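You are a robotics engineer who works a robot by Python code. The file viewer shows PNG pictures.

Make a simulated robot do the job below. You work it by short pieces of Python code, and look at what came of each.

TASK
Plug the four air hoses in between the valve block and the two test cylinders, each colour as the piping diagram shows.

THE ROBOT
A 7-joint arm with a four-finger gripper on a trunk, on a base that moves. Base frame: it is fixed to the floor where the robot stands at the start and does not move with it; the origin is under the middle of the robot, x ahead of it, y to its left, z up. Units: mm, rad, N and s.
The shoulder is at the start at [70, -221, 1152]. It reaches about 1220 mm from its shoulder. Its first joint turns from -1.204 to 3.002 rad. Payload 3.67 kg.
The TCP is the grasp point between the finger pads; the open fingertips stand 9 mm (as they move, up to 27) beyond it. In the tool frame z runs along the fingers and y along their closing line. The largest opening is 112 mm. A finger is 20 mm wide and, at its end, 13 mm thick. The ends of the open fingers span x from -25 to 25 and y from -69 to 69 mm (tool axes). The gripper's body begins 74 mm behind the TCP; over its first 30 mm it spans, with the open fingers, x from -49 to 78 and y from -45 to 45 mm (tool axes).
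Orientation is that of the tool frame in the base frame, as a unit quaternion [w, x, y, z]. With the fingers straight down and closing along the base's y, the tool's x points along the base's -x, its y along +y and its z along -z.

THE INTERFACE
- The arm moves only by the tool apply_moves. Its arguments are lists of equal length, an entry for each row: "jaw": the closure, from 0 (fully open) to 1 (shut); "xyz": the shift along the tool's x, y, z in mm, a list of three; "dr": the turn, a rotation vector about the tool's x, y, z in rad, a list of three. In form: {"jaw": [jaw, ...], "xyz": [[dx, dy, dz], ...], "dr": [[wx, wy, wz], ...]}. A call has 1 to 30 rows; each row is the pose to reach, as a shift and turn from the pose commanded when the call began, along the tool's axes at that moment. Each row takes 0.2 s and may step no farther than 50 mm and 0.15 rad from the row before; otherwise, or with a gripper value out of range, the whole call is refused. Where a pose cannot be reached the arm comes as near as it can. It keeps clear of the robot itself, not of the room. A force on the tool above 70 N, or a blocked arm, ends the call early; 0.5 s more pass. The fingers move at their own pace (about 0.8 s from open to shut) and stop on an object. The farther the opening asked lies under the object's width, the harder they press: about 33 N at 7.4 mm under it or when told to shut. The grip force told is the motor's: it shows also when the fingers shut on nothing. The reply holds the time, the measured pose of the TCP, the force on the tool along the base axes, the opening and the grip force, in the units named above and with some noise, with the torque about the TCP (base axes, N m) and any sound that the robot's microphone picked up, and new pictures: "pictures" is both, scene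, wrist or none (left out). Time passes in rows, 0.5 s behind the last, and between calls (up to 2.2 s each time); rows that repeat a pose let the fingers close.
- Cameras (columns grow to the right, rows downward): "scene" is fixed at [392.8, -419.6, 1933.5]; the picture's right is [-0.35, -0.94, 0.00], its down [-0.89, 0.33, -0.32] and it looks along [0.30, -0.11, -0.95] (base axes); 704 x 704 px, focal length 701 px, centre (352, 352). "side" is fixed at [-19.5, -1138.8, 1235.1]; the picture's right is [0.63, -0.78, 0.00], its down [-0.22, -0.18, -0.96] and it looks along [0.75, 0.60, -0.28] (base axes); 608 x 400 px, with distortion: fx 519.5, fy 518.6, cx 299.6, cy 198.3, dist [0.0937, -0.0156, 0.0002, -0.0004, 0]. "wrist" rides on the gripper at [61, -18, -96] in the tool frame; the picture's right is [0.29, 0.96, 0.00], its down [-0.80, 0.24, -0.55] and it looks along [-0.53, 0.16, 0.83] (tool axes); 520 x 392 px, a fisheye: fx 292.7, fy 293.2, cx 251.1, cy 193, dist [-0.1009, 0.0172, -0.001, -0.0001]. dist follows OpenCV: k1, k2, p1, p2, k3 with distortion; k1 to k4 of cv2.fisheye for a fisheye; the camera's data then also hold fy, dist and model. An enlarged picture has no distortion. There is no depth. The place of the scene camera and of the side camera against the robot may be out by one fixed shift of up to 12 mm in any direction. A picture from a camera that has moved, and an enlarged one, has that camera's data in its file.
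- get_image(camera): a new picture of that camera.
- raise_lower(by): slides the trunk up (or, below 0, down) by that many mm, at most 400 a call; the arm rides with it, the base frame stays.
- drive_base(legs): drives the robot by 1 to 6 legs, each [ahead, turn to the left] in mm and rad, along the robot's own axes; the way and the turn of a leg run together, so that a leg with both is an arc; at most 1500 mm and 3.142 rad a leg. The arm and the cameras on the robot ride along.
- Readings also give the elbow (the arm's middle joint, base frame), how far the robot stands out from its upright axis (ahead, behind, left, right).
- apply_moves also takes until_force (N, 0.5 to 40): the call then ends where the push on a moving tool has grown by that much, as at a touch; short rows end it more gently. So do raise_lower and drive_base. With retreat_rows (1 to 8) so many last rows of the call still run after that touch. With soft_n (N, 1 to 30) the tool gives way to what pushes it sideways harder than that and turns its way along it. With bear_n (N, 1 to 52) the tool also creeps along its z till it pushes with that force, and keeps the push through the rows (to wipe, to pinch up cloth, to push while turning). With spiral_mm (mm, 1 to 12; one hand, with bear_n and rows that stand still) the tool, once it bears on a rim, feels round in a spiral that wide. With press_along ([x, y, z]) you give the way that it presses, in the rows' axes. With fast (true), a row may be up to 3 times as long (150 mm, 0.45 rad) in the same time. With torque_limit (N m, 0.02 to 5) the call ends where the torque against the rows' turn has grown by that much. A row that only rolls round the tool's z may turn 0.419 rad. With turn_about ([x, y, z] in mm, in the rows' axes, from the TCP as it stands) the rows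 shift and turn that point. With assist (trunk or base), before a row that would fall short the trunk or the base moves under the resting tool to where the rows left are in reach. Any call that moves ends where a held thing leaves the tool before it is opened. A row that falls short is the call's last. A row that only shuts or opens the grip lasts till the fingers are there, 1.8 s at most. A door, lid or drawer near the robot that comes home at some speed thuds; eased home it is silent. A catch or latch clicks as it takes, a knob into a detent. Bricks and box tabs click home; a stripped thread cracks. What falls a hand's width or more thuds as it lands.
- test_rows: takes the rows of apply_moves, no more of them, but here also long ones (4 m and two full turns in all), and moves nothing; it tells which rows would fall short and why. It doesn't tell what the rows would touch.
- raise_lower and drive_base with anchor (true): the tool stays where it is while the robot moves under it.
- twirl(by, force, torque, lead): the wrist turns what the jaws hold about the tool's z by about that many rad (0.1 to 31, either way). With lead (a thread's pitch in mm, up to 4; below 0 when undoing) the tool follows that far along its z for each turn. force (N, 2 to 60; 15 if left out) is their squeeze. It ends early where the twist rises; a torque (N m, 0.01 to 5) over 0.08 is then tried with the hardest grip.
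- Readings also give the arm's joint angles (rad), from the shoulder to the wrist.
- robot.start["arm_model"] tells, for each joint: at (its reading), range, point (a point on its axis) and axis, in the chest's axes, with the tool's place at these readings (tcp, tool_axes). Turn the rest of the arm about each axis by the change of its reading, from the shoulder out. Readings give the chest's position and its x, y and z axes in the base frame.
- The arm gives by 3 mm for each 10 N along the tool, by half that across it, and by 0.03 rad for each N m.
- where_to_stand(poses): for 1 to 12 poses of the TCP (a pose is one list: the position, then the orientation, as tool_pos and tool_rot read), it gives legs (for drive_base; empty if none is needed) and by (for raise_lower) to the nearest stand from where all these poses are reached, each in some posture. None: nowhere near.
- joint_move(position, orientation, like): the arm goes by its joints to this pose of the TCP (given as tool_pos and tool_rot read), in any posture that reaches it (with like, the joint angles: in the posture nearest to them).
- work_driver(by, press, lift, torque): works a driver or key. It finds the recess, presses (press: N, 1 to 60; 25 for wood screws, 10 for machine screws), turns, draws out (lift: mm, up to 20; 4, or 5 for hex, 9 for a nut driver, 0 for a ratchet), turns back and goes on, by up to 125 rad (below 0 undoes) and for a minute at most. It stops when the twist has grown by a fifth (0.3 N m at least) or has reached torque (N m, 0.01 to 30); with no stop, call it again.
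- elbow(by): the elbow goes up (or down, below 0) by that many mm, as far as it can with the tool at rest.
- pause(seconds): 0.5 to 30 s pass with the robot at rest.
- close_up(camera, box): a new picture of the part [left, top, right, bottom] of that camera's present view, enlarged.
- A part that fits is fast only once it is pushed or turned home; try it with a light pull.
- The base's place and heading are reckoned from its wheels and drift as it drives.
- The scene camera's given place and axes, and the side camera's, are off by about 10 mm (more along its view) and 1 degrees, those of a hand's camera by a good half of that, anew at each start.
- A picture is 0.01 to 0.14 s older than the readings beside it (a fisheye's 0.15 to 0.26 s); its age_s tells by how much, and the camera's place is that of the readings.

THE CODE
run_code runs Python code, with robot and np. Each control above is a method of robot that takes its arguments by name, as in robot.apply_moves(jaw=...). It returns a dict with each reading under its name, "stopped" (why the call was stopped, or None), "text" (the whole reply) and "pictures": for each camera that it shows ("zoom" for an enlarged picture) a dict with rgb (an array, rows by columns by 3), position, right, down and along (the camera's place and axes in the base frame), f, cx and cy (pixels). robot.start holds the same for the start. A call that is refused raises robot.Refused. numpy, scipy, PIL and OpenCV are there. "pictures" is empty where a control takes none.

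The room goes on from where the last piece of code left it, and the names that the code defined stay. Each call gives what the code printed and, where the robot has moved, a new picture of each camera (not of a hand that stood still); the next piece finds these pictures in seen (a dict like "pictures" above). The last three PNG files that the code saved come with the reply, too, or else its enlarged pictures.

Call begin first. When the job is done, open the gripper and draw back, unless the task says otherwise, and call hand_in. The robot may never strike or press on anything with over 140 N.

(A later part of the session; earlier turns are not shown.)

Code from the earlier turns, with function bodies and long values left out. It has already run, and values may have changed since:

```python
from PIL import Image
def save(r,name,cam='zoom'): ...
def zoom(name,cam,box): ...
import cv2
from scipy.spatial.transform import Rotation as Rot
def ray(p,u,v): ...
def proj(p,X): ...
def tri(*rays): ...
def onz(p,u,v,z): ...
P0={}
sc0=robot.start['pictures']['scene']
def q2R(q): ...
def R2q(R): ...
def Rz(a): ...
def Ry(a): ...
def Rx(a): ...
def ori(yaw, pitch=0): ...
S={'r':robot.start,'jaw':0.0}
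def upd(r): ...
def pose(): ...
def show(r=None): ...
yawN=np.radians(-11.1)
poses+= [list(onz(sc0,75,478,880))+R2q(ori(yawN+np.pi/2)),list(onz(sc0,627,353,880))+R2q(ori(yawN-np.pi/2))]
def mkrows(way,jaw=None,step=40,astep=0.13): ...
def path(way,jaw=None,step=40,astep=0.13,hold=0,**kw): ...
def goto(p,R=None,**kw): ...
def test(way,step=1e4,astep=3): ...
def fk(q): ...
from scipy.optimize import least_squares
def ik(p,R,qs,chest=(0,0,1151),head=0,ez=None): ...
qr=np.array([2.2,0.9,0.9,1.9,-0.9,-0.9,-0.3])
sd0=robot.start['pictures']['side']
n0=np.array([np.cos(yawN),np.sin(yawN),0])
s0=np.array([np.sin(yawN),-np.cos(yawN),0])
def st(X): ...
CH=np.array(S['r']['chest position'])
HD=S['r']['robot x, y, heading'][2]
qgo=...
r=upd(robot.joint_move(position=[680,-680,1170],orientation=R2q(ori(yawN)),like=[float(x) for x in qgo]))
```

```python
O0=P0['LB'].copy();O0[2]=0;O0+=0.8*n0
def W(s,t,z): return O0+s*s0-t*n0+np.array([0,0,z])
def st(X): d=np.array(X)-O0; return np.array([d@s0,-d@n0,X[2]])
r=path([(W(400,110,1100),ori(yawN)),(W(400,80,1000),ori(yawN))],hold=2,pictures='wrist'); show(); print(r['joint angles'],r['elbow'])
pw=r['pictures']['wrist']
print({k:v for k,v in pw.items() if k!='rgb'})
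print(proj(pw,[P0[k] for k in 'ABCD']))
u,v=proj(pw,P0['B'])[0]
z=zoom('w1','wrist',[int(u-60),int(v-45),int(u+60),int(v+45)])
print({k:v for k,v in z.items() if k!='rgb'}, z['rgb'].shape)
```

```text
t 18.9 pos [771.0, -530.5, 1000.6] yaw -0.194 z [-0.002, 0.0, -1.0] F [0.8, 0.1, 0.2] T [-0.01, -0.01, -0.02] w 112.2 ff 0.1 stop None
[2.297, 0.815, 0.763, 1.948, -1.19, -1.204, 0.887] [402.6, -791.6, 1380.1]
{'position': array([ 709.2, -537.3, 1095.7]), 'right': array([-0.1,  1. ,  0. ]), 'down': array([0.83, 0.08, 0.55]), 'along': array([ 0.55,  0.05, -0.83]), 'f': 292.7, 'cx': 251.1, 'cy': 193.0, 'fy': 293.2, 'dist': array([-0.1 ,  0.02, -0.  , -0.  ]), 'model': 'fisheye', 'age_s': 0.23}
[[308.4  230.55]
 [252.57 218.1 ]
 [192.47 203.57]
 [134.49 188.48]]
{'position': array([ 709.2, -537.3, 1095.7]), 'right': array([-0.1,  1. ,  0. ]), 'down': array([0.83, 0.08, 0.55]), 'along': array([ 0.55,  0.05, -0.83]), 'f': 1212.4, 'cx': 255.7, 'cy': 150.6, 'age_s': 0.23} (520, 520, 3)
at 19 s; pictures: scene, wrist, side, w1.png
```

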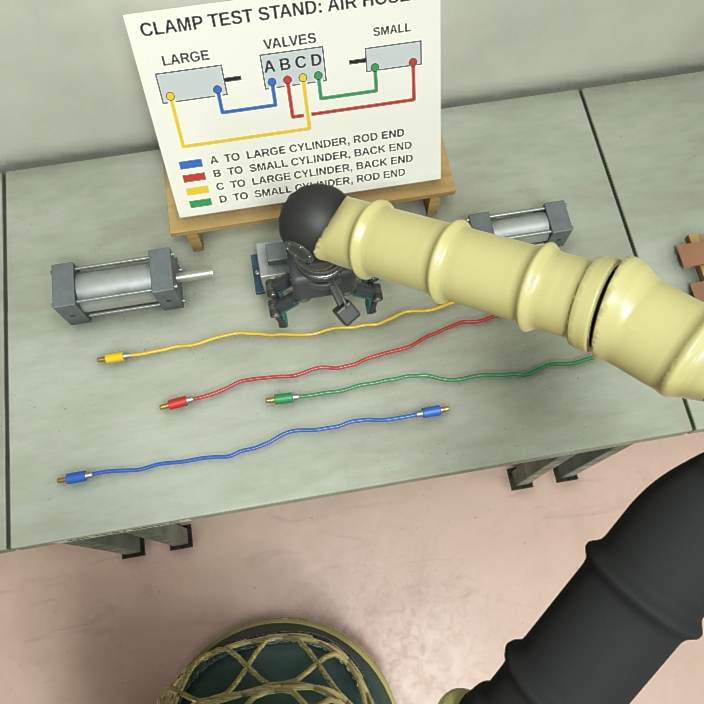

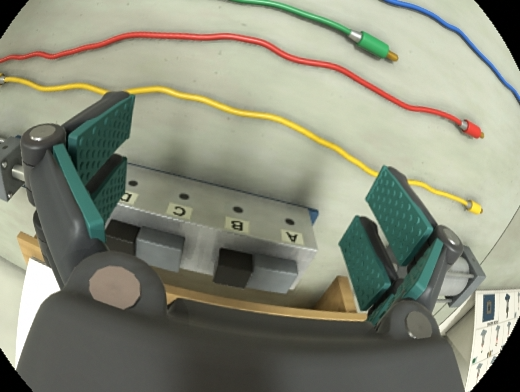

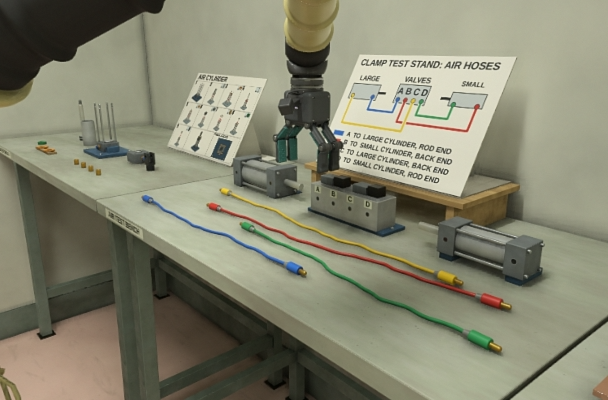

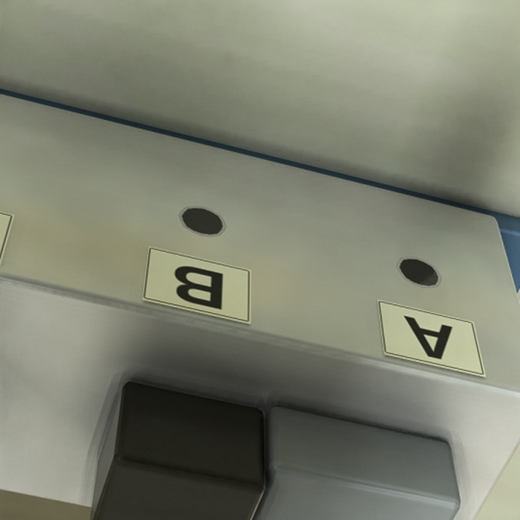

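```python
from scipy import ndimage as ndi
PE={k:P0[k].copy() for k in ['LB','LR','A','B','C','D','SR','SB']}
CAL=np.zeros(6)
def axes(p):
    M=np.array([p['right'],p['down'],p['along']],float).T
    U,_,Vt=np.linalg.svd(M); return U@Vt
def fix(p,cal=None):
    cal=CAL if cal is None else cal
    M=axes(p); M2=M@Rot.from_rotvec(cal[3:]).as_matrix()
    q=dict(p); q['position']=np.array(p['position'])+M@cal[:3]; q['right'],q['down'],q['along']=M2.T
    return q
def wz(u,v,h=45,cam='wrist'):
    u=int(round(np.clip(u,h,520-h)));v=int(round(np.clip(v,h,392-h)))
    return robot.close_up(camera=cam,box=[u-h,v-h,u+h,v+h])['pictures']['zoom']
def findport(z,uv,rad_px,search):
    g=cv2.GaussianBlur(z['rgb'].astype(np.float32).mean(2),(0,0),1.2)
    best=None
    for th in range(30,130,6):
        lab,n=ndi.label(g<th)
        for i,sl in enumerate(ndi.find_objects(lab)):
            m=lab[sl]==i+1; a=m.sum()
            if a<0.25*np.pi*rad_px**2 or a>1.35*np.pi*rad_px**2: continue
            m=ndi.binary_fill_holes(m)
            cs,_=cv2.findContours(m.astype(np.uint8),cv2.RETR_EXTERNAL,cv2.CHAIN_APPROX_NONE)
            c=max(cs,key=len)[:,0,:].astype(np.float32)+[sl[1].start,sl[0].start]
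            if len(c)<12: continue
            (cx,cy),(a1,a2),an=cv2.fitEllipse(c.astype(np.float32))
            if np.hypot(cx-uv[0],cy-uv[1])>search: continue
            if not(0.8<max(a1,a2)/2/rad_px<1.25): continue
            ca,sa=np.cos(np.radians(an)),np.sin(np.radians(an))
            d=c-[cx,cy]; x=d[:,0]*ca+d[:,1]*sa; y=-d[:,0]*sa+d[:,1]*ca
            err=np.std(np.hypot(x/(a1/2),y/(a2/2)))
            if err<0.05 and (best is None or err<best[0]): best=(err,cx,cy,a1,a2,an)
    return best
OBS=[];THUMBS=[]
def observe(keys,tag='',search_mm=16):
    pw=robot.get_image(camera='wrist')['pictures']['wrist']
    out=[]
    for k in keys:
        u,v=proj(fix(pw),PE[k])[0]
        if not(40<u<480 and 30<v<320): continue
        z=wz(u,v)
        zf=fix(z); uv=proj(zf,PE[k])[0]
        dist=(PE[k]-zf['position'])@zf['along']
        b=findport(z,uv,4.3*z['f']/dist,search_mm*z['f']/dist)
        im=z['rgb'].copy()
        cv2.drawMarker(im,(int(uv[0]),int(uv[1])),(255,0,0),0,14,2)
        if b:
            cv2.ellipse(im,((b[1],b[2]),(b[3],b[4]),b[5]),(0,255,0),2)
            OBS.append(dict(k=k,cam={a:c for a,c in z.items() if a!='rgb'},uv=np.array(b[1:3]),tag=tag,dist=dist))
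            out.append((k,round(max(b[3],b[4])*dist/z['f'],1)))
        cv2.putText(im,'%s %s #%d'%(tag,k,len(OBS)-1 if b else -1),(10,40),0,1.3,(255,255,0),3)
        THUMBS.append(cv2.resize(im,(200,200),interpolation=cv2.INTER_AREA))
    print(tag,out)
def sheet(name='sheet.png',cols=6):
    global THUMBS
    t=THUMBS+[np.zeros_like(THUMBS[0])]*(-len(THUMBS)%cols)
    Image.fromarray(np.vstack([np.hstack(t[i:i+cols]) for i in range(0,len(t),cols)])).save(name); THUMBS=[]
observe('ABCD','v0')
views=[(400,110,950,0,0),(400,60,960,0,0),(400,140,960,0,0.35),(370,100,980,0.6,0),(430,100,980,-0.6,0),(400,70,1000,0,-0.2)]
for i,(s_,t_,z_,dy,pi_) in enumerate(views):
    goto(W(s_,t_,z_+10),ori(yawN+dy,pi_),hold=3); show(); observe('ABCD','v%d'%(i+1))
sheet()
```

```text
v0 [('B', np.float64(8.5)), ('C', np.float64(9.8)), ('D', np.float64(8.9))]
t 20.2 pos [745.0, -525.2, 959.4] yaw -0.194 z [-0.002, 0.0, -1.0] F [0.6, 0.2, -0.5] T [0.01, -0.03, 0.01] w 112.2 ff 0.1 stop None
v1 [('B', np.float64(9.3)), ('C', np.float64(9.4)), ('D', np.float64(9.4))]
t 21.3 pos [792.0, -535.7, 971.0] yaw -0.194 z [0.006, -0.005, -1.0] F [0.8, 1.1, -0.4] T [-0.06, 0.04, 0.03] w 112.2 ff 0.1 stop None
v2 [('B', np.float64(9.4)), ('C', np.float64(9.8))]
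t 22.9 pos [712.5, -518.5, 970.2] yaw -0.195 z [0.338, -0.067, -0.939] F [0.8, -0.1, 0.3] T [0.01, 0.01, -0.01] w 112.2 ff 0.1 stop None
v3 [('C', np.float64(8.5)), ('D', np.float64(8.9))]
t 25.4 pos [758.3, -497.5, 990.0] yaw 0.413 z [0.003, 0.007, -1.0] F [0.2, 1.1, 0.0] T [-0.02, 0.01, -0.02] w 112.2 ff 0.1 stop None
v4 [('B', np.float64(8.5)), ('D', np.float64(10.5))]
t 28.1 pos [747.7, -554.4, 989.4] yaw -0.797 z [-0.003, -0.001, -1.0] F [0.4, -0.6, 0.1] T [-0.03, 0.02, 0.0] w 112.2 ff 0.1 stop None
v5 [('B', np.float64(9.7)), ('C', np.float64(9.4)), ('D', np.float64(8.5))]
t 29.8 pos [780.5, -532.0, 1008.2] yaw -0.195 z [-0.194, 0.041, -0.98] F [-0.4, -0.1, 0.5] T [0.01, 0.01, -0.02] w 112.2 ff 0.1 stop None
v6 [('B', np.float64(8.1)), ('C', np.float64(8.3)), ('D', np.float64(9.0))]
at 30 s; pictures: scene, wrist, side, sheet.png
```

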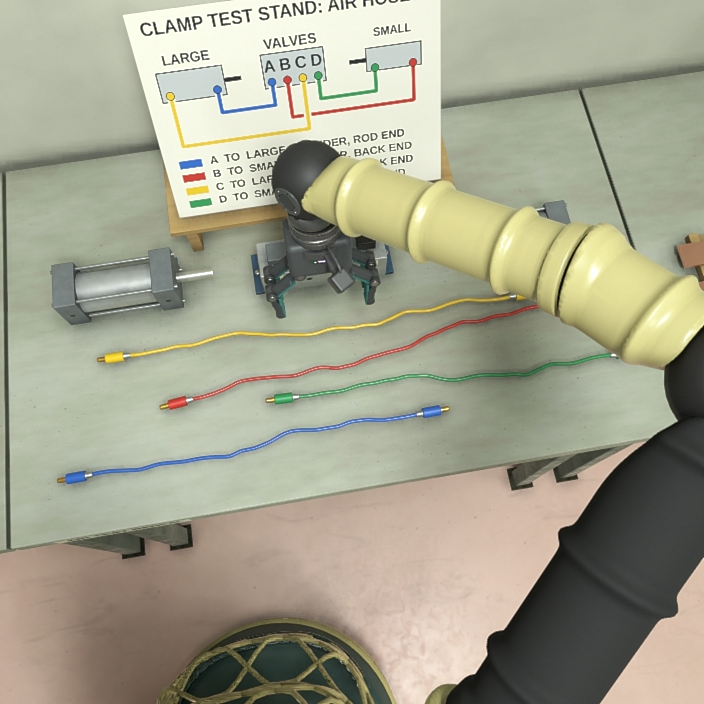

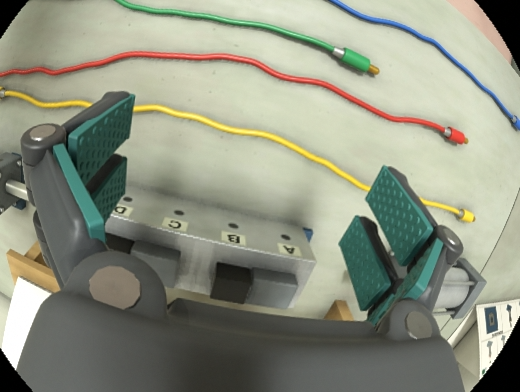

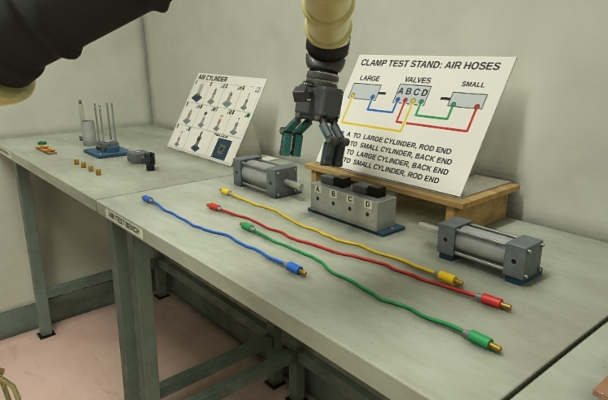

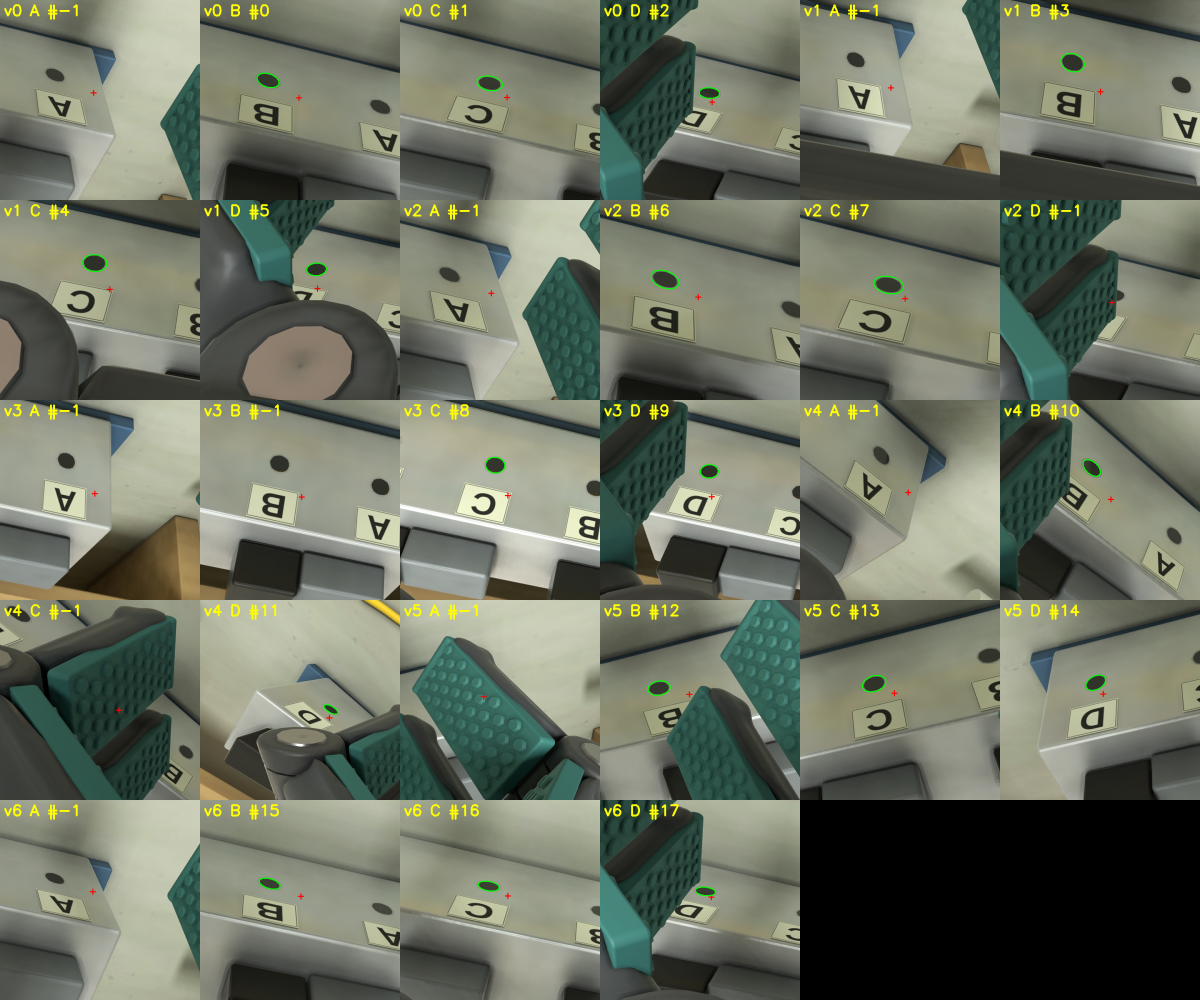

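```python
def bundle(verbose=True,fixcal=False):
    global CAL
    ks=[k for k in PE if sum(o['k']==k for o in OBS)>=2]
    ob=[o for o in OBS if o['k'] in ks]
    def f(x):
        cal=CAL if fixcal else x[:6];e=[]
        for o in ob:
            X=x[6+3*ks.index(o['k']):][:3]
            c=fix(o['cam'],cal); oo,d=ray(c,*o['uv'])
            v=X-oo; v=v-d*(v@d)
            e+=[v@c['right'],v@c['down'],v@c['along']]
        return np.r_[np.array(e)/0.4,x[:3]/5,x[3:6]/0.01]
    x0=np.r_[CAL,np.concatenate([PE[k] for k in ks])]
    s=least_squares(f,x0,loss='soft_l1',f_scale=2,x_scale=np.r_[1,1,1,.005,.005,.005,np.ones(3*len(ks))])
    if not fixcal: CAL=s.x[:6]
    sd=np.sqrt(np.diag(np.linalg.inv(s.jac.T@s.jac)))
    print('cal',CAL[:3],np.round(CAL[3:]*1000,1),'sd',sd[:3],sd[3:6]*1000)
    for i,k in enumerate(ks): PE[k]=s.x[6+3*i:9+3*i];print(k,PE[k],st(PE[k]),'sd',sd[6+3*i:9+3*i])
    e=s.fun[:-6].reshape(-1,3)*0.4
    print('rms',np.sqrt((e**2).sum(1).mean()))
    if verbose:
        for o,x in zip(ob,e): print(o['tag'],o['k'],x[:2],end='; ')
        print()
bundle()
```

```text
cal [-2.17  4.59 -9.18] [ -8.9  17.5 -27.1] sd [1.38 1.84 1.96] [5.46 5.46 6.24]
B [ 867.39 -529.93  897.52] [381.02 -13.34 897.52] sd [1.34 1.24 2.01]
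C [ 859.48 -579.29  897.34] [430.99 -15.08 897.34] sd [1.27 1.26 1.49]
D [ 850.37 -628.27  898.42] [480.81 -15.57 898.42] sd [1.33 1.42 1.5 ]
rms 0.43270789150289174
v0 B [ 0.4  -0.04]; v0 C [ 0.1  -0.09]; v0 D [-0.23 -0.4 ]; v1 B [-0.16 -0.04]; v1 C [-0.03  0.01]; v1 D [-0.03  0.03]; v2 B [-0.41 -0.66]; v2 C [-0.32 -0.65]; v3 C [0.08 0.17]; v3 D [0.32 0.23]; v4 B [0.47 0.31]; v4 D [-0.34  0.  ]; v5 B [-0.21  0.56]; v5 C [ 0.09 -0.01]; v5 D [ 0.23 -0.5 ]; v6 B [0.02 0.25]; v6 C [0.07 0.46]; v6 D [-0.05  0.21];
at 30 s; pictures: none, as the robot has not moved
```

```python
dB=PE['C']-P0['C']
for k in ['LB','LR','A','SR','SB']: PE[k]=P0[k]+dB
O0=O0+np.r_[dB[:2],0]
def visit(views,keys,pre):
    for i,(s_,t_,z_,dy,pi_,ro) in enumerate(views):
        R=ori(yawN+dy,pi_)@Rx(ro)
        r=goto(W(s_,t_,z_),R,hold=3)
        if 'out of reach' in r['text']: print('SHORT',r['text']); break
        observe(keys,pre+'%d'%i,10)
    print(S['r']['joint angles'],S['r']['elbow'])
visit([(400,100,950,0,0.6,0),(400,150,1050,0,0.3,0),(380,70,960,1.0,0,0),(350,90,960,1.4,0,0),(400,80,950,0,0.2,0.35),(400,80,950,0,0.2,-0.35),(420,60,960,-1.0,0,0),(440,70,960,-1.4,0,0),(350,60,940,0,0,0),(450,60,940,0,0,0)],'ABCD','a')
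sheet(cols=8);bundle()
```

```text
a0 [('A', np.float64(9.3)), ('B', np.float64(9.3)), ('C', np.float64(9.1)), ('D', np.float64(9.7))]
a1 [('A', np.float64(9.7)), ('B', np.float64(9.5)), ('C', np.float64(9.2)), ('D', np.float64(9.5))]
a2 [('A', np.float64(10.2)), ('B', np.float64(9.5))]
a3 [('B', np.float64(10.2))]
a4 [('B', np.float64(8.9)), ('C', np.float64(10.6)), ('D', np.float64(9.0))]
a5 [('A', np.float64(9.1)), ('B', np.float64(9.2)), ('C', np.float64(9.9))]
a6 [('A', np.float64(10.7)), ('B', np.float64(10.2)), ('C', np.float64(8.9)), ('D', np.float64(9.2))]
a7 [('B', np.float64(10.5)), ('C', np.float64(10.5)), ('D', np.float64(9.1))]
a8 [('A', np.float64(10.7)), ('B', np.float64(10.7))]
a9 [('B', np.float64(9.9)), ('C', np.float64(10.6)), ('D', np.float64(9.4))]
[2.224, 0.845, 0.7, 1.855, -1.237, -1.14, 0.777] [410.0, -807.5, 1348.4]
cal [ 1.4   3.99 -6.32] [ 1.9 -4.3 -8.3] sd [0.45 0.44 0.62] [1.59 1.89 1.98]
A [ 872.66 -484.1   895.53] [328.88   5.06 895.53] sd [0.59 0.39 0.63]
B [ 864.69 -532.55  894.73] [377.96   3.55 894.73] sd [0.48 0.27 0.64]
C [ 856.5  -581.65  893.9 ] [427.71   2.13 893.9 ] sd [0.59 0.33 0.67]
D [ 847.22 -631.21  894.06] [478.14   1.7  894.06] sd [0.53 0.47 0.72]
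rms 0.8740248049397447
v0 B [ 0.4  -0.34]; v0 C [-0.   -0.24]; v0 D [-0.57 -0.43]; v1 B [0.2  0.11]; v1 C [0.19 0.02]; v1 D [-0.04 -0.21]; v2 B [-1.1  -1.42]; v2 C [-1.16 -1.29]; v3 C [0.75 0.36]; v3 D [0.45 0.21]; v4 B [1.25 0.52]; v4 D [0.3  0.35]; v5 B [-0.45  0.22]; v5 C [-0.36 -0.04]; v5 D [-0.61 -0.23]; v6 B [0.09 0.36]; v6 C [0.15 0.72]; v6 D [-0.09  0.65]; a0 A [-0.37 -0.15]; a0 B [-0.29 -0.73]; a0 C [ 0.02 -1.15]; a0 D [-0.05 -1.32]; a1 A [-0.37 -0.07]; a1 B [-0.06 -0.01]; a1 C [ 0.22 -0.01]; a1 D [ 0.13 -0.03]; a2 A [ 0.18 -0.39]; a2 B [-0.38 -0.36]; a3 B [-0.1 -0.3]; a4 B [-1.94  0.16]; a4 C [-1.25  0.11]; a4 D [-1.03  0.09]; a5 A [0.33 0.11]; a5 B [0.03 0.03]; a5 C [-0.26 -0.13]; a6 A [0.29 0.1 ]; a6 B [0.47 0.14]; a6 C [0.72 0.33]; a6 D [0.37 0.4 ]; a7 B [-0.73 -0.3 ]; a7 C [-0.43 -0.08]; a7 D [-0.45 -0.11]; a8 A [0.47 0.07]; a8 B [0.61 0.31]; a9 B [1.61 0.79]; a9 C [1.37 0.86]; a9 D [1.13 0.9 ];
at 55 s; pictures: scene, wrist, side, sheet.png
```

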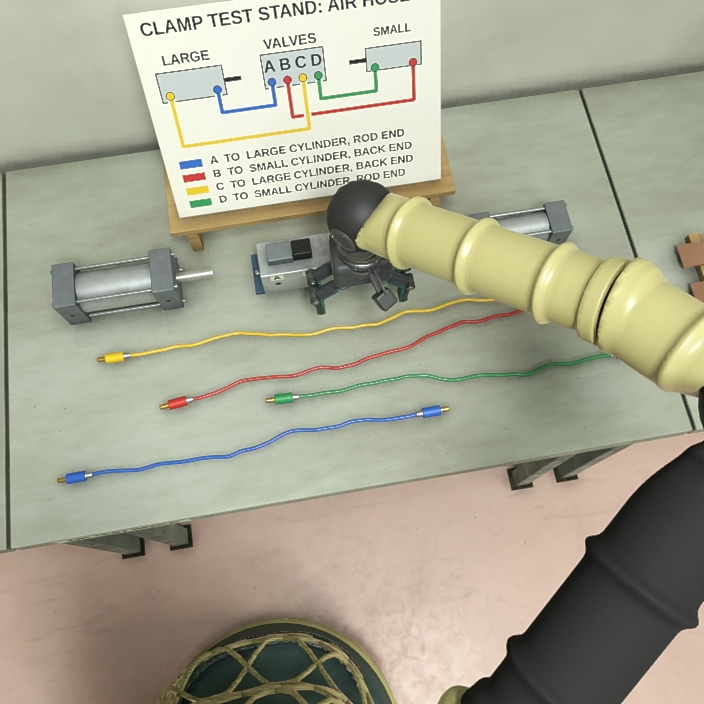

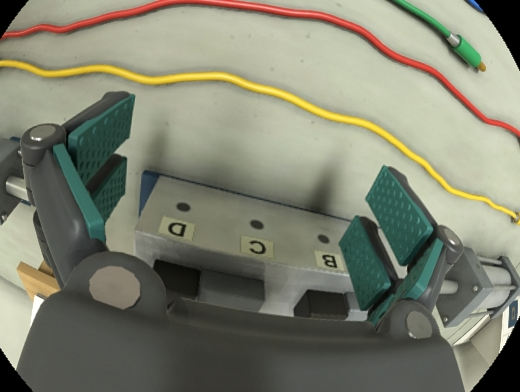

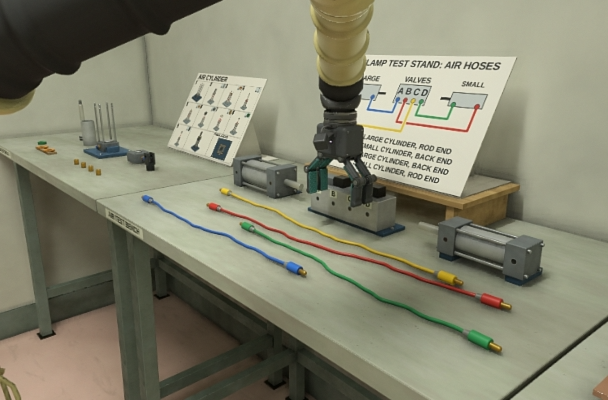

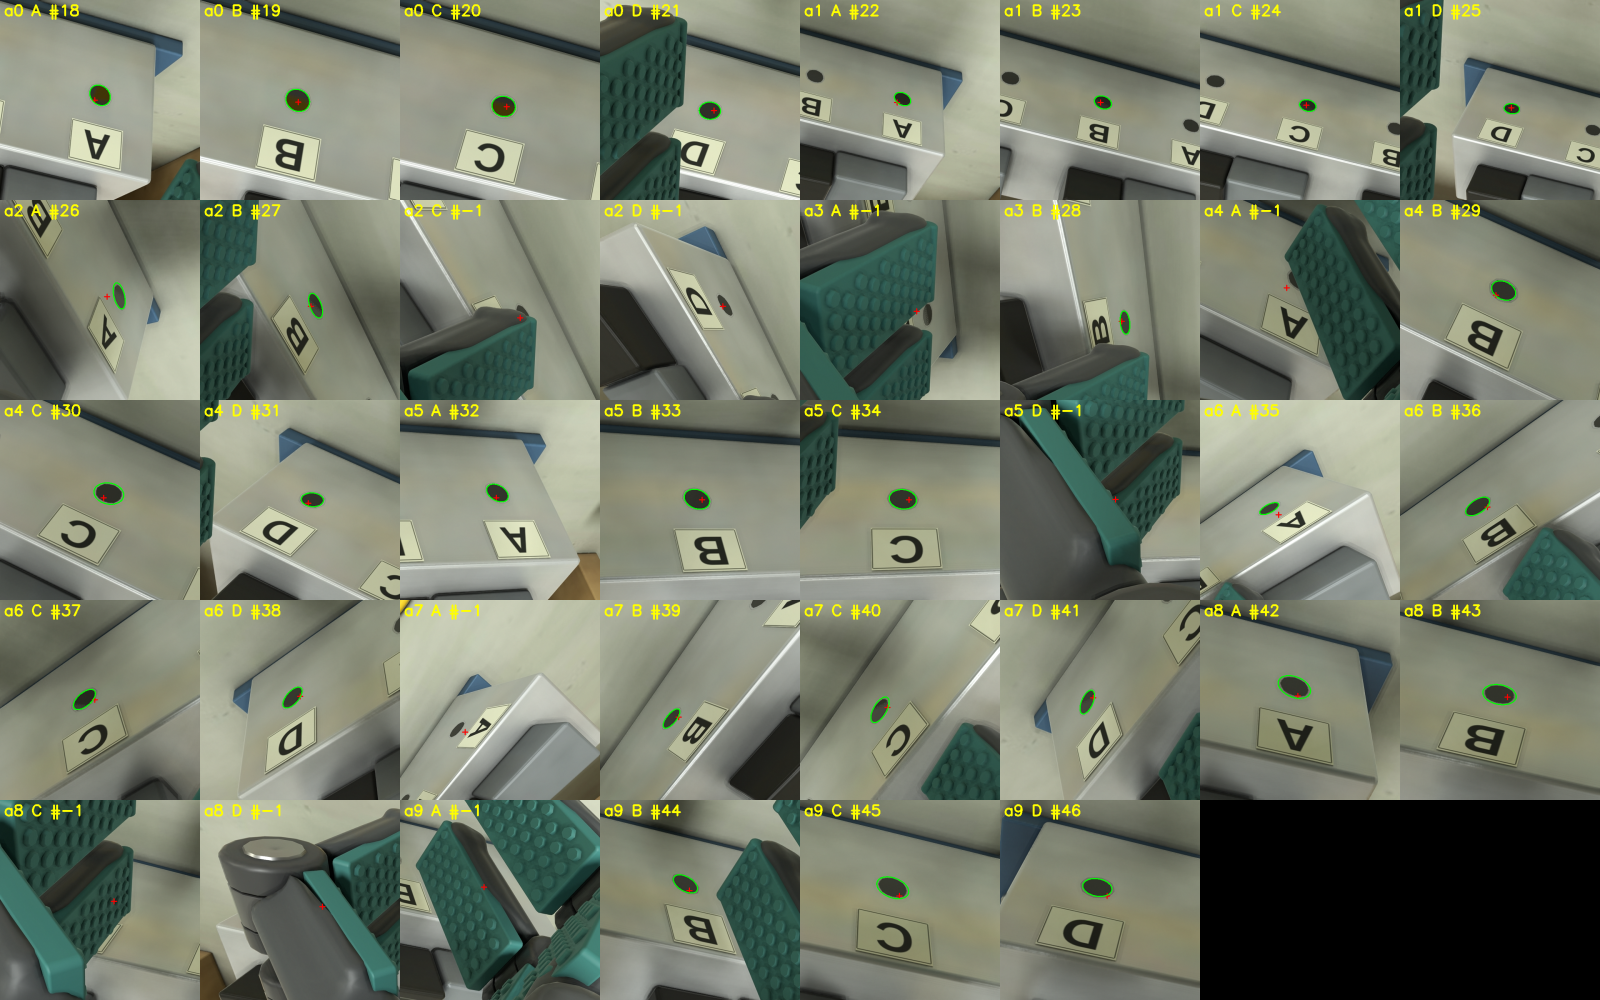

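```python
for i in range(6):
    r=upd(robot.pause(seconds=0.5))
    pw=robot.get_image(camera='wrist')['pictures']['wrist']
    z=wz(257,225); zf=fix(z); uv=proj(zf,PE['C'])[0]; dist=(PE['C']-zf['position'])@zf['along']
    b=findport(z,uv,4.6*z['f']/dist,10*z['f']/dist)
    p,R=pose()
    print(r['tool_pos'],r['tool_rot'],r['joint angles'],'|',pw['position'],np.round(pw['along'],4).tolist(),np.round(z['along'],4).tolist(),R.T@(pw['position']-p),uv,np.array(b[1:3]))
```

```text
[794.4, -593.1, 939.8] [0.001, 0.098, 0.995, 0.0] [2.224, 0.845, 0.7, 1.855, -1.237, -1.14, 0.777] | [ 731.9 -600.1 1035.8] [0.553, 0.0546, -0.8314] [0.553, 0.0546, -0.8314] [ 59.74 -19.04 -96.12] [270.5  258.93] [263.77 247.38]
[794.4, -593.1, 939.8] [0.001, 0.098, 0.995, 0.0] [2.224, 0.845, 0.7, 1.855, -1.237, -1.14, 0.777] | [ 731.9 -600.  1035.8] [0.553, 0.0546, -0.8314] [0.553, 0.0546, -0.8314] [ 59.76 -18.94 -96.12] [269.73 258.86] [264.51 248.16]
[794.4, -593.0, 939.8] [0.001, 0.098, 0.995, 0.0] [2.224, 0.845, 0.7, 1.855, -1.237, -1.14, 0.777] | [ 731.9 -600.  1035.8] [0.553, 0.0546, -0.8314] [0.553, 0.0546, -0.8314] [ 59.74 -19.04 -96.12] [269.68 258.87] [264.28 248.12]
[794.4, -593.0, 939.8] [0.001, 0.098, 0.995, 0.0] [2.224, 0.845, 0.7, 1.855, -1.237, -1.14, 0.777] | [ 731.9 -600.  1035.8] [0.553, 0.0546, -0.8314] [0.553, 0.0546, -0.8314] [ 59.74 -19.04 -96.12] [269.67 258.87] [264.15 247.88]
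[794.4, -593.0, 939.8] [0.001, 0.098, 0.995, 0.0] [2.224, 0.845, 0.7, 1.855, -1.237, -1.14, 0.777] | [ 731.9 -600.  1035.8] [0.553, 0.0546, -0.8314] [0.553, 0.0546, -0.8314] [ 59.74 -19.04 -96.12] [269.68 258.87] [264.17 247.98]
[794.4, -593.1, 939.8] [0.001, 0.098, 0.995, 0.0] [2.224, 0.845, 0.7, 1.855, -1.237, -1.14, 0.777] | [ 731.9 -600.  1035.8] [0.553, 0.0546, -0.8314] [0.553, 0.0546, -0.8314] [ 59.76 -18.94 -96.12] [269.68 258.87] [264.31 247.83]
at 58 s; pictures: scene, wrist, side, 140_zoom.png, 143_zoom.png, 146_zoom.png
```

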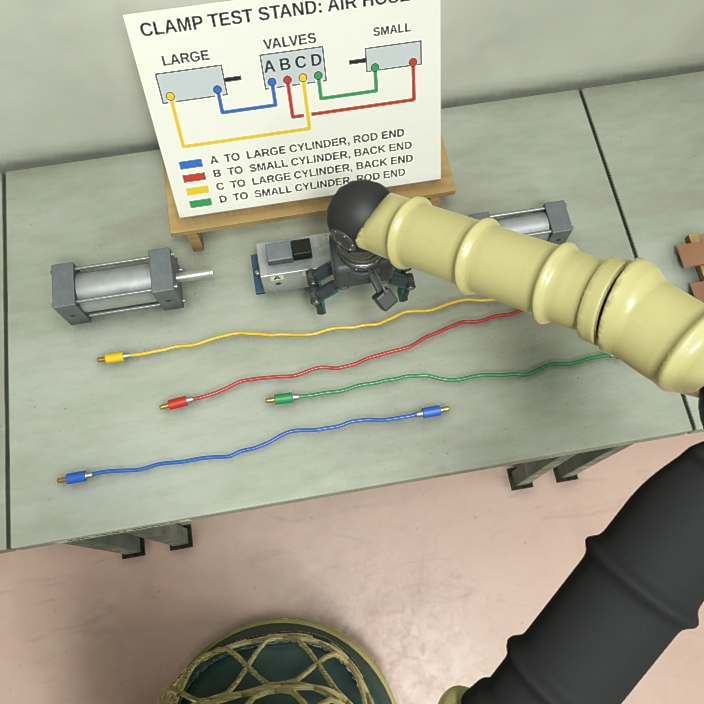

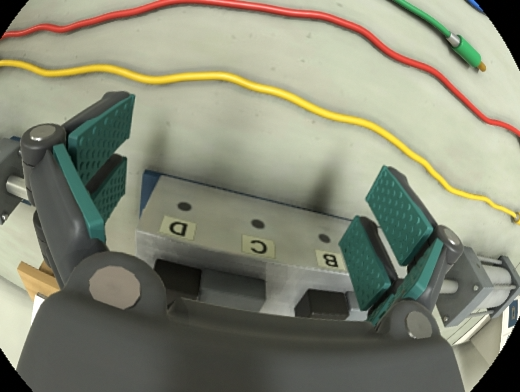

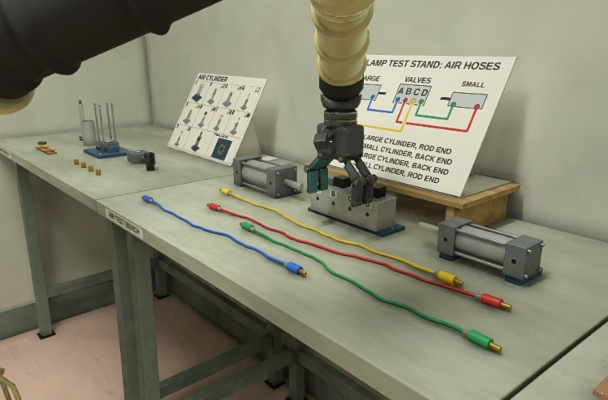

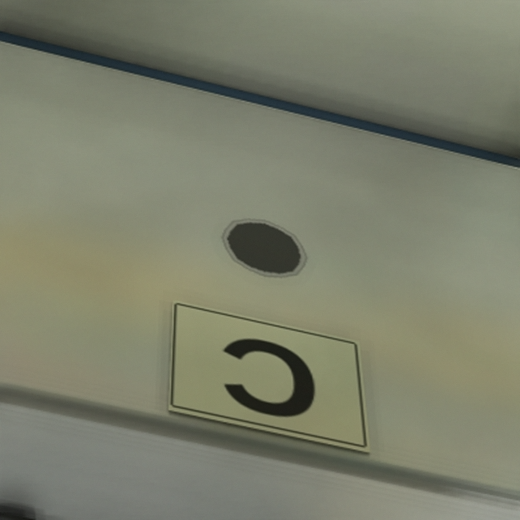

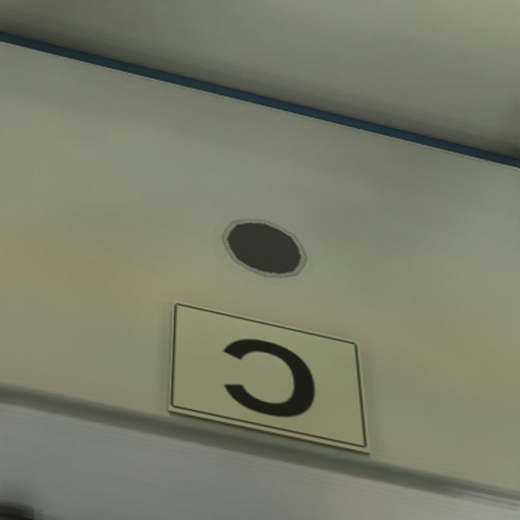

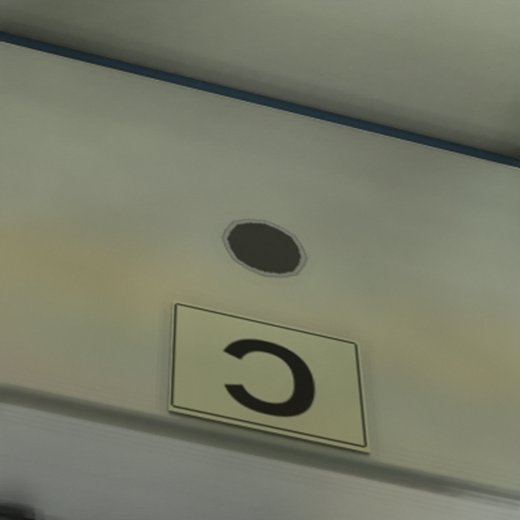

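```python
OLD=OBS; OBS=[]
LOG=[]
def visit(views,keys,pre):
    for i,(s_,t_,z_,dy,pi_,ro) in enumerate(views):
        R=ori(yawN+dy,pi_)@Rx(ro)
        r=goto(W(s_,t_,z_),R)
        if 'out of reach' in r['text']: print('SHORT',r['text']); break
        r=upd(robot.pause(seconds=1.5))
        n=len(OBS)
        observe(keys,pre+'%d'%i,10)
        p,Rm=pose()
        if len(OBS)>n:
            c=OBS[-1]['cam']; print('   cam in tool',Rm.T@(c['position']-p),np.round((Rm.T@axes(c))[:,2],4).tolist(),'err',p-W(s_,t_,z_),1000*Rot.from_matrix(Rm@R.T).as_rotvec(),r['chest position'])
        for o in OBS[n:]: o['tool']=(p,Rm); o['q']=r['joint angles']
    print(S['r']['joint angles'],S['r']['elbow'])
visit([(450,60,940,0,0,0),(400,60,940,0,0,0),(350,60,940,0,0,0),(400,100,930,0,0.6,0),(400,150,1050,0,0.3,0),(380,70,960,1.0,0,0),(400,80,950,0,0.2,0.35),(400,80,950,0,0.2,-0.35),(420,60,960,-1.0,0,0),(440,70,960,-1.4,0,0),(400,120,920,0,0.2,0),(400,50,1020,0,0,0)],'ABCD','b')
THUMBS=[];bundle()
```

```text
b0 [('B', np.float64(10.2)), ('C', np.float64(10.5)), ('D', np.float64(10.6))]
   cam in tool [ 61.8  -18.43 -95.93] [-0.53, 0.1612, 0.8325] err [ 1.37 -1.32  0.5 ] [-0.19 -1.99 -2.62] [137.1, -157.5, 1152.2]
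b1 [('A', np.float64(9.6)), ('B', np.float64(10.6)), ('C', np.float64(8.9))]
   cam in tool [ 60.27 -15.88 -96.82] [-0.5286, 0.1614, 0.8334] err [-1.75 -0.59  0.  ] [-0.19 -1.99 -2.62] [137.2, -158.5, 1151.4]
b2 [('A', np.float64(10.3)), ('B', np.float64(10.7))]
   cam in tool [ 59.4  -19.45 -97.33] [-0.5282, 0.1629, 0.8333] err [-1.08  3.95 -1.1 ] [-1.6   4.18  3.35] [137.0, -158.4, 1150.7]
b3 [('A', np.float64(9.4)), ('B', np.float64(9.1)), ('C', np.float64(9.5)), ('D', np.float64(9.0))]
   cam in tool [ 60.72 -18.24 -98.03] [-0.5295, 0.1619, 0.8327] err [ 2.2  -1.29 -0.2 ] [-0.65 -2.11 -1.51] [137.0, -158.3, 1151.1]
b4 [('A', np.float64(9.1)), ('B', np.float64(9.7)), ('C', np.float64(9.5)), ('D', np.float64(9.9))]
   cam in tool [ 60.52 -17.8  -96.94] [-0.5276, 0.159, 0.8344] err [-0.14 -1.21  0.5 ] [ 5.08  0.93 -0.05] [137.4, -156.1, 1151.1]
b5 [('A', np.float64(10.0)), ('B', np.float64(9.3))]
   cam in tool [ 60.54 -18.38 -96.7 ] [-0.531, 0.1604, 0.832] err [-0.39 -0.04  0.9 ] [ 0.78 -1.84  3.78] [137.8, -157.2, 1152.7]
b6 [('B', np.float64(9.2)), ('C', np.float64(9.2)), ('D', np.float64(9.5))]
   cam in tool [ 61.48 -17.93 -96.74] [-0.5288, 0.1606, 0.8334] err [ 0.47 -0.64  0.1 ] [-4.92 -0.28  5.84] [137.9, -157.8, 1150.2]
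b7 [('A', np.float64(8.7)), ('B', np.float64(9.0)), ('C', np.float64(9.9))]
   cam in tool [ 60.08 -19.6  -98.02] [-0.5293, 0.1604, 0.8331] err [-0.53  2.06 -0.6 ] [ -0.47   3.15 -10.82] [138.3, -158.6, 1152.8]
b8 [('A', np.float64(10.7)), ('B', np.float64(9.7)), ('C', np.float64(8.7)), ('D', np.float64(9.4))]
   cam in tool [ 59.97 -17.94 -96.91] [-0.5295, 0.1598, 0.8331] err [-0.3  -2.96  1.1 ] [ 3.84 -5.03  7.19] [137.1, -157.5, 1152.7]
b9 [('B', np.float64(10.3)), ('C', np.float64(9.6)), ('D', np.float64(9.2))]
   cam in tool [ 60.17 -17.84 -97.  ] [-0.5287, 0.1592, 0.8337] err [-0.94  2.44 -0.7 ] [ 0.    0.   -2.52] [138.7, -158.0, 1149.6]
b10 [('A', np.float64(9.3)), ('B', np.float64(9.2)), ('C', np.float64(9.5)), ('D', np.float64(10.6))]
   cam in tool [ 59.61 -17.35 -95.75] [-0.5321, 0.1613, 0.8312] err [ 0.03 -1.74 -1.6 ] [-0.07  8.87  2.41] [137.2, -157.8, 1151.0]
b11 [('A', np.float64(9.1)), ('B', np.float64(9.1)), ('C', np.float64(9.3)), ('D', np.float64(9.7))]
   cam in tool [ 60.42 -18.79 -95.3 ] [-0.5321, 0.1601, 0.8314] err [0.94 2.04 1.8 ] [ 1.41 -6.17 -0.63] [137.2, -157.8, 1151.5]
[2.346, 0.719, 0.675, 1.827, -1.075, -1.159, 0.771] [419.0, -760.8, 1415.4]
cal [ 0.39  0.73 -4.69] [ 1.5 -8.  11.8] sd [0.43 0.43 0.49] [1.72 2.   2.12]
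A [ 874.42 -486.13  890.11] [330.53   2.94 890.11] sd [0.46 0.37 0.54]
B [ 864.9  -535.17  889.41] [380.48   2.84 889.41] sd [0.39 0.29 0.5 ]
C [ 855.04 -584.57  889.04] [430.86   3.   889.04] sd [0.4 0.3 0.5]
D [ 844.83 -634.01  888.9 ] [481.34   3.51 888.9 ] sd [0.41 0.37 0.53]
rms 0.5537407587991671
b0 B [0.31 0.05]; b0 C [-0.01  0.1 ]; b0 D [-0.04  0.13]; b1 A [-0.79 -0.23]; b1 B [-1.1  -0.35]; b1 C [-1.29 -0.29]; b2 A [-0.27  0.1 ]; b2 B [-0.41  0.21]; b3 A [ 0.28 -0.19]; b3 B [ 0.75 -0.16]; b3 C [ 0.81 -0.06]; b3 D [0.63 0.12]; b4 A [-0.29  0.1 ]; b4 B [-0.09  0.21]; b4 C [-0.21  0.25]; b4 D [-0.42  0.14]; b5 A [-0.21  0.72]; b5 B [-0.69  0.32]; b6 B [-0.12 -0.15]; b6 C [ 0.01 -0.01]; b6 D [-0.13 -0.1 ]; b7 A [ 0.02 -0.21]; b7 B [ 0.1  -0.24]; b7 C [ 0.19 -0.07]; b8 A [0.04 0.48]; b8 B [0.28 0.35]; b8 C [0.45 0.24]; b8 D [0.6  0.03]; b9 B [-0.37  0.18]; b9 C [-0.32  0.16]; b9 D [-0.29 -0.2 ]; b10 A [0.45 0.13]; b10 B [0.41 0.02]; b10 C [ 0.   -0.07]; b10 D [-0.37 -0.16]; b11 A [ 0.64 -0.68]; b11 B [ 0.59 -0.44]; b11 C [ 0.33 -0.19]; b11 D [ 0.06 -0.24];
at 96 s; pictures: scene, wrist, side, 228_zoom.png, 229_zoom.png, 230_zoom.png
```

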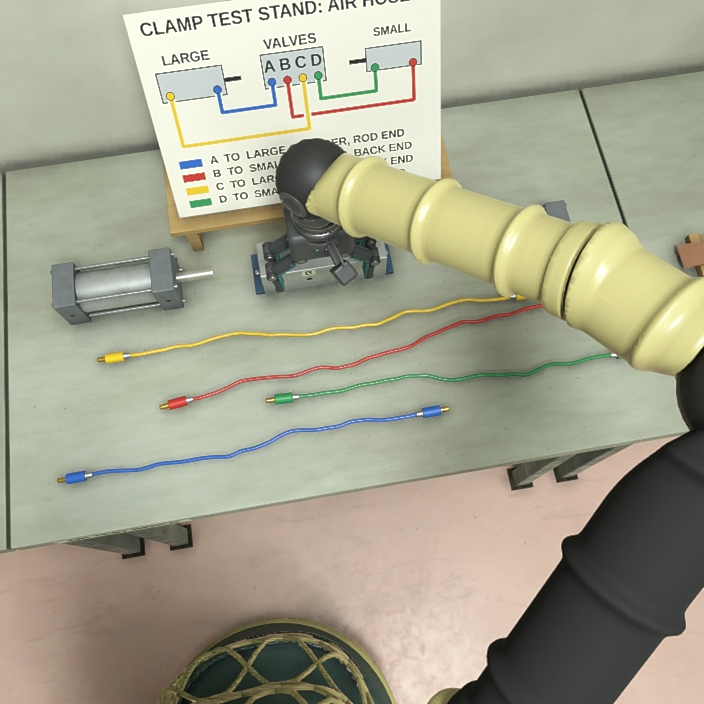

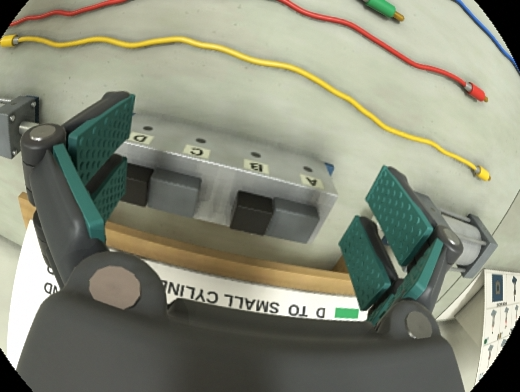

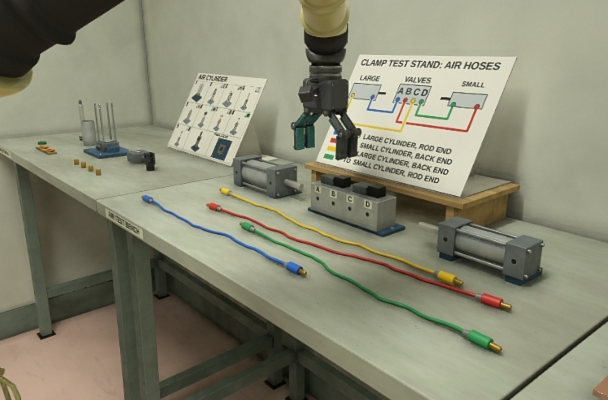

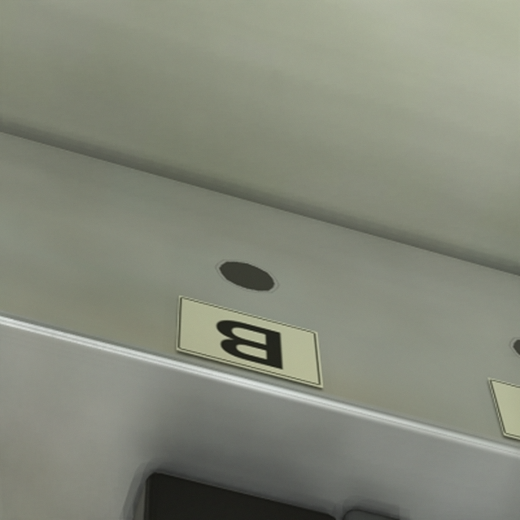

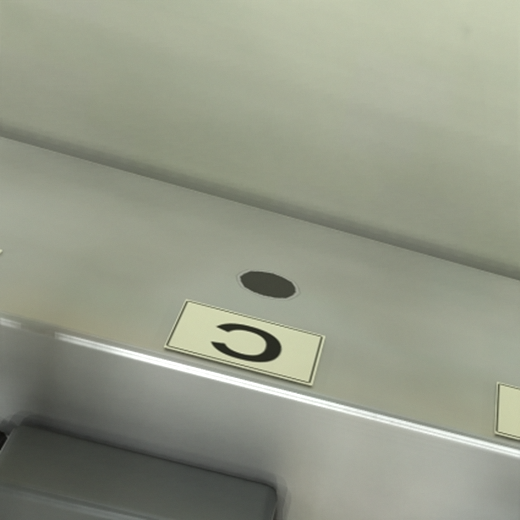

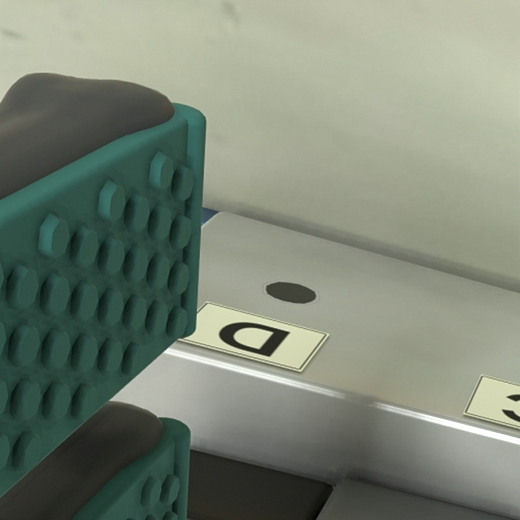

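```python
def cmd(): return S['C']
def sync(p,R):
    r=upd(robot.joint_move(position=[float(x) for x in p],orientation=R2q(R),like=S['r']['joint angles']))
    S['C']=(np.array(p,float),R.copy()); return r
def mkrows(way,jaw=None,step=40,astep=0.13):
    p0,R0=cmd(); xyz=[];dr=[]
    pa,Ra=p0,R0
    for pb,Rb in way:
        pb=np.array(pb,float)
        rv=Rot.from_matrix(Ra.T@Rb).as_rotvec()
        n=max(1,int(np.ceil(max(np.linalg.norm(pb-pa)/step,np.linalg.norm(rv)/astep))))
        for i in range(1,n+1):
            p=pa+(pb-pa)*i/n; R=Ra@Rot.from_rotvec(rv*i/n).as_matrix()
            xyz.append((R0.T@(p-p0)).tolist()); dr.append(Rot.from_matrix(R0.T@R).as_rotvec().tolist())
        pa,Ra=pb,Rb
    j=S['jaw'] if jaw is None else jaw
    return dict(jaw=[float(j)]*len(xyz),xyz=xyz,dr=dr)
def path(way,jaw=None,step=40,astep=0.13,hold=0,check=True,**kw):
    rows=mkrows(way,jaw,step,astep)
    for _ in range(hold):
        for k in rows: rows[k].append(rows[k][-1])
    if len(rows['jaw'])>30: raise Exception('too many rows %d'%len(rows['jaw']))
    if check:
        t=robot.test_rows(**rows)['text']
        if 'every row is in reach' not in t: raise Exception(t)
    r=upd(robot.apply_moves(**rows,**kw))
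    S['jaw']=rows['jaw'][-1]
    if r['stopped'] or 'out of reach' in r['text'] or 'bear_n' in kw or 'soft_n' in kw:
        print('STOP/RESYNC:',r['stopped'],[l for l in r['text'].split('\n') if 'reach' in l]); S['C']=pose()
    else: S['C']=(np.array(way[-1][0],float),way[-1][1].copy())
    for l in r['text'].split('\n'):
        if any(w in l for w in ['sound','click','thud','heard']): print('>>',l)
    return r
def goto(p,R=None,**kw):
    if R is None: R=cmd()[1]
    return path([(p,R)],**kw)
def visit(views,keys,pre,search=10):
    for i,(s_,t_,z_,dy,pi_,ro) in enumerate(views):
        R=ori(yawN+dy,pi_)@Rx(ro)
        r=goto(W(s_,t_,z_),R)
        r=upd(robot.pause(seconds=1.0))
        n=len(OBS)
        observe(keys,pre+'%d'%i,search)
        p,Rm=pose()
        print('   err',p-W(s_,t_,z_),1000*Rot.from_matrix(Rm@R.T).as_rotvec())
        for o in OBS[n:]: o['tool']=(p,Rm); o['q']=r['joint angles']; o['cmd']=cmd()
    print(S['r']['joint angles'],S['r']['elbow'])
t0=S['r']['time'];sync(W(400,70,1000),ori(yawN)); show()
visit([(450,60,935,0,0,0),(400,60,935,0,0,0),(350,60,935,0,0,0),(400,60,935,0,0,0),(400,100,930,0,0.6,0),(400,150,1050,0,0.3,0),(400,60,935,0,0,0),(380,70,960,1.0,0,0),(400,80,950,0,0.2,0.35),(400,80,950,0,0.2,-0.35),(420,60,960,-1.0,0,0),(440,70,960,-1.4,0,0),(400,120,915,0,0.2,0),(400,60,935,0,0,0),(400,50,1020,0,0,0)],'ABCD','c')
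THUMBS=[];bundle(False)
```

```text
t 96.7 pos [795.9, -540.4, 998.8] yaw -0.192 z [-0.001, 0.006, -1.0] F [0.3, 0.4, -0.5] T [0.0, 0.02, -0.02] w 112.2 ff 0.2 stop None
c0 [('B', np.float64(9.4)), ('C', np.float64(10.6)), ('D', np.float64(9.4))]
   err [-1.33 -0.02 -0.3 ] [6.17 1.41 1.36]
c1 [('A', np.float64(9.9)), ('B', np.float64(10.7)), ('C', np.float64(9.4))]
   err [ 0.15 -1.59 -0.1 ] [ 3.98 -0.39  1.36]
c2 [('A', np.float64(10.6)), ('B', np.float64(9.3))]
   err [-0.88  0.35 -0.9 ] [ 3.98 -0.39 -0.63]
c3 [('A', np.float64(9.7)), ('B', np.float64(10.6)), ('C', np.float64(9.5))]
   err [-0.45  0.51  0.  ] [ 3.98 -0.39  1.36]
c4 [('A', np.float64(9.1)), ('B', np.float64(9.0)), ('C', np.float64(9.3)), ('D', np.float64(8.9))]
   err [-0.6  -1.29  0.6 ] [-0.41  0.38 -1.38]
c5 [('A', np.float64(9.4)), ('B', np.float64(8.9)), ('C', np.float64(9.6)), ('D', np.float64(9.7))]
   err [0.16 0.19 1.6 ] [ 3.11  1.12 -0.35]
c6 [('A', np.float64(10.4)), ('B', np.float64(10.6)), ('C', np.float64(9.4))]
   err [-1.55 -0.29  1.5 ] [ 1.99 -0.19 -0.63]
c7 [('A', np.float64(10.0)), ('B', np.float64(9.5))]
   err [ 0.41 -0.84  0.1 ] [3.68 1.57 1.94]
c8 [('B', np.float64(9.4)), ('C', np.float64(9.4)), ('D', np.float64(9.6))]
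   err [ 0.27 -0.14 -0.5 ] [ 3.95 -0.15  0.5 ]
c9 [('A', np.float64(9.1)), ('B', np.float64(9.2)), ('C', np.float64(10.0))]
   err [ 1.17 -0.24 -0.2 ] [ 1.76 -3.02  0.71]
c10 [('A', np.float64(10.7)), ('B', np.float64(10.1)), ('C', np.float64(9.3)), ('D', np.float64(9.3))]
   err [-0.4   0.14  0.7 ] [-2.25 -3.31  2.75]
c11 [('B', np.float64(10.7)), ('C', np.float64(10.4)), ('D', np.float64(9.3))]
   err [-0.44  0.04  0.2 ] [ 2.8  -2.86 -2.52]
c12 [('A', np.float64(9.3)), ('B', np.float64(9.4)), ('C', np.float64(9.5)), ('D', np.float64(10.5))]
   err [0.43 1.66 0.9 ] [-2.43 -3.1  -5.78]
c13 [('A', np.float64(9.4)), ('B', np.float64(10.6)), ('C', np.float64(9.4))]
   err [-0.45 -1.09  0.8 ] [-0.19 -1.99 -2.62]
c14 [('A', np.float64(10.2)), ('B', np.float64(9.1)), ('C', np.float64(9.0)), ('D', np.float64(9.8))]
   err [-1.66  1.44 -2.3 ] [-0.19 -1.99 -2.62]
[2.405, 0.651, 0.567, 1.827, -0.99, -1.087, 0.724] [423.8, -734.9, 1447.0]
cal [-0.77  2.32 -5.13] [5.7 0.6 9.3] sd [0.4  0.38 0.43] [1.62 1.95 1.66]
A [ 873.68 -485.67  891.71] [330.22   3.75 891.71] sd [0.36 0.28 0.47]
B [ 864.25 -534.64  891.16] [380.09   3.58 891.16] sd [0.3  0.22 0.45]
C [ 854.43 -583.79  890.94] [430.21   3.75 890.94] sd [0.33 0.23 0.46]
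D [ 844.39 -632.84  890.89] [480.27   4.16 890.89] sd [0.34 0.3  0.52]
rms 0.8735992590799215
at 135 s; pictures: scene, wrist, side, 349_zoom.png, 350_zoom.png, 351_zoom.png
```

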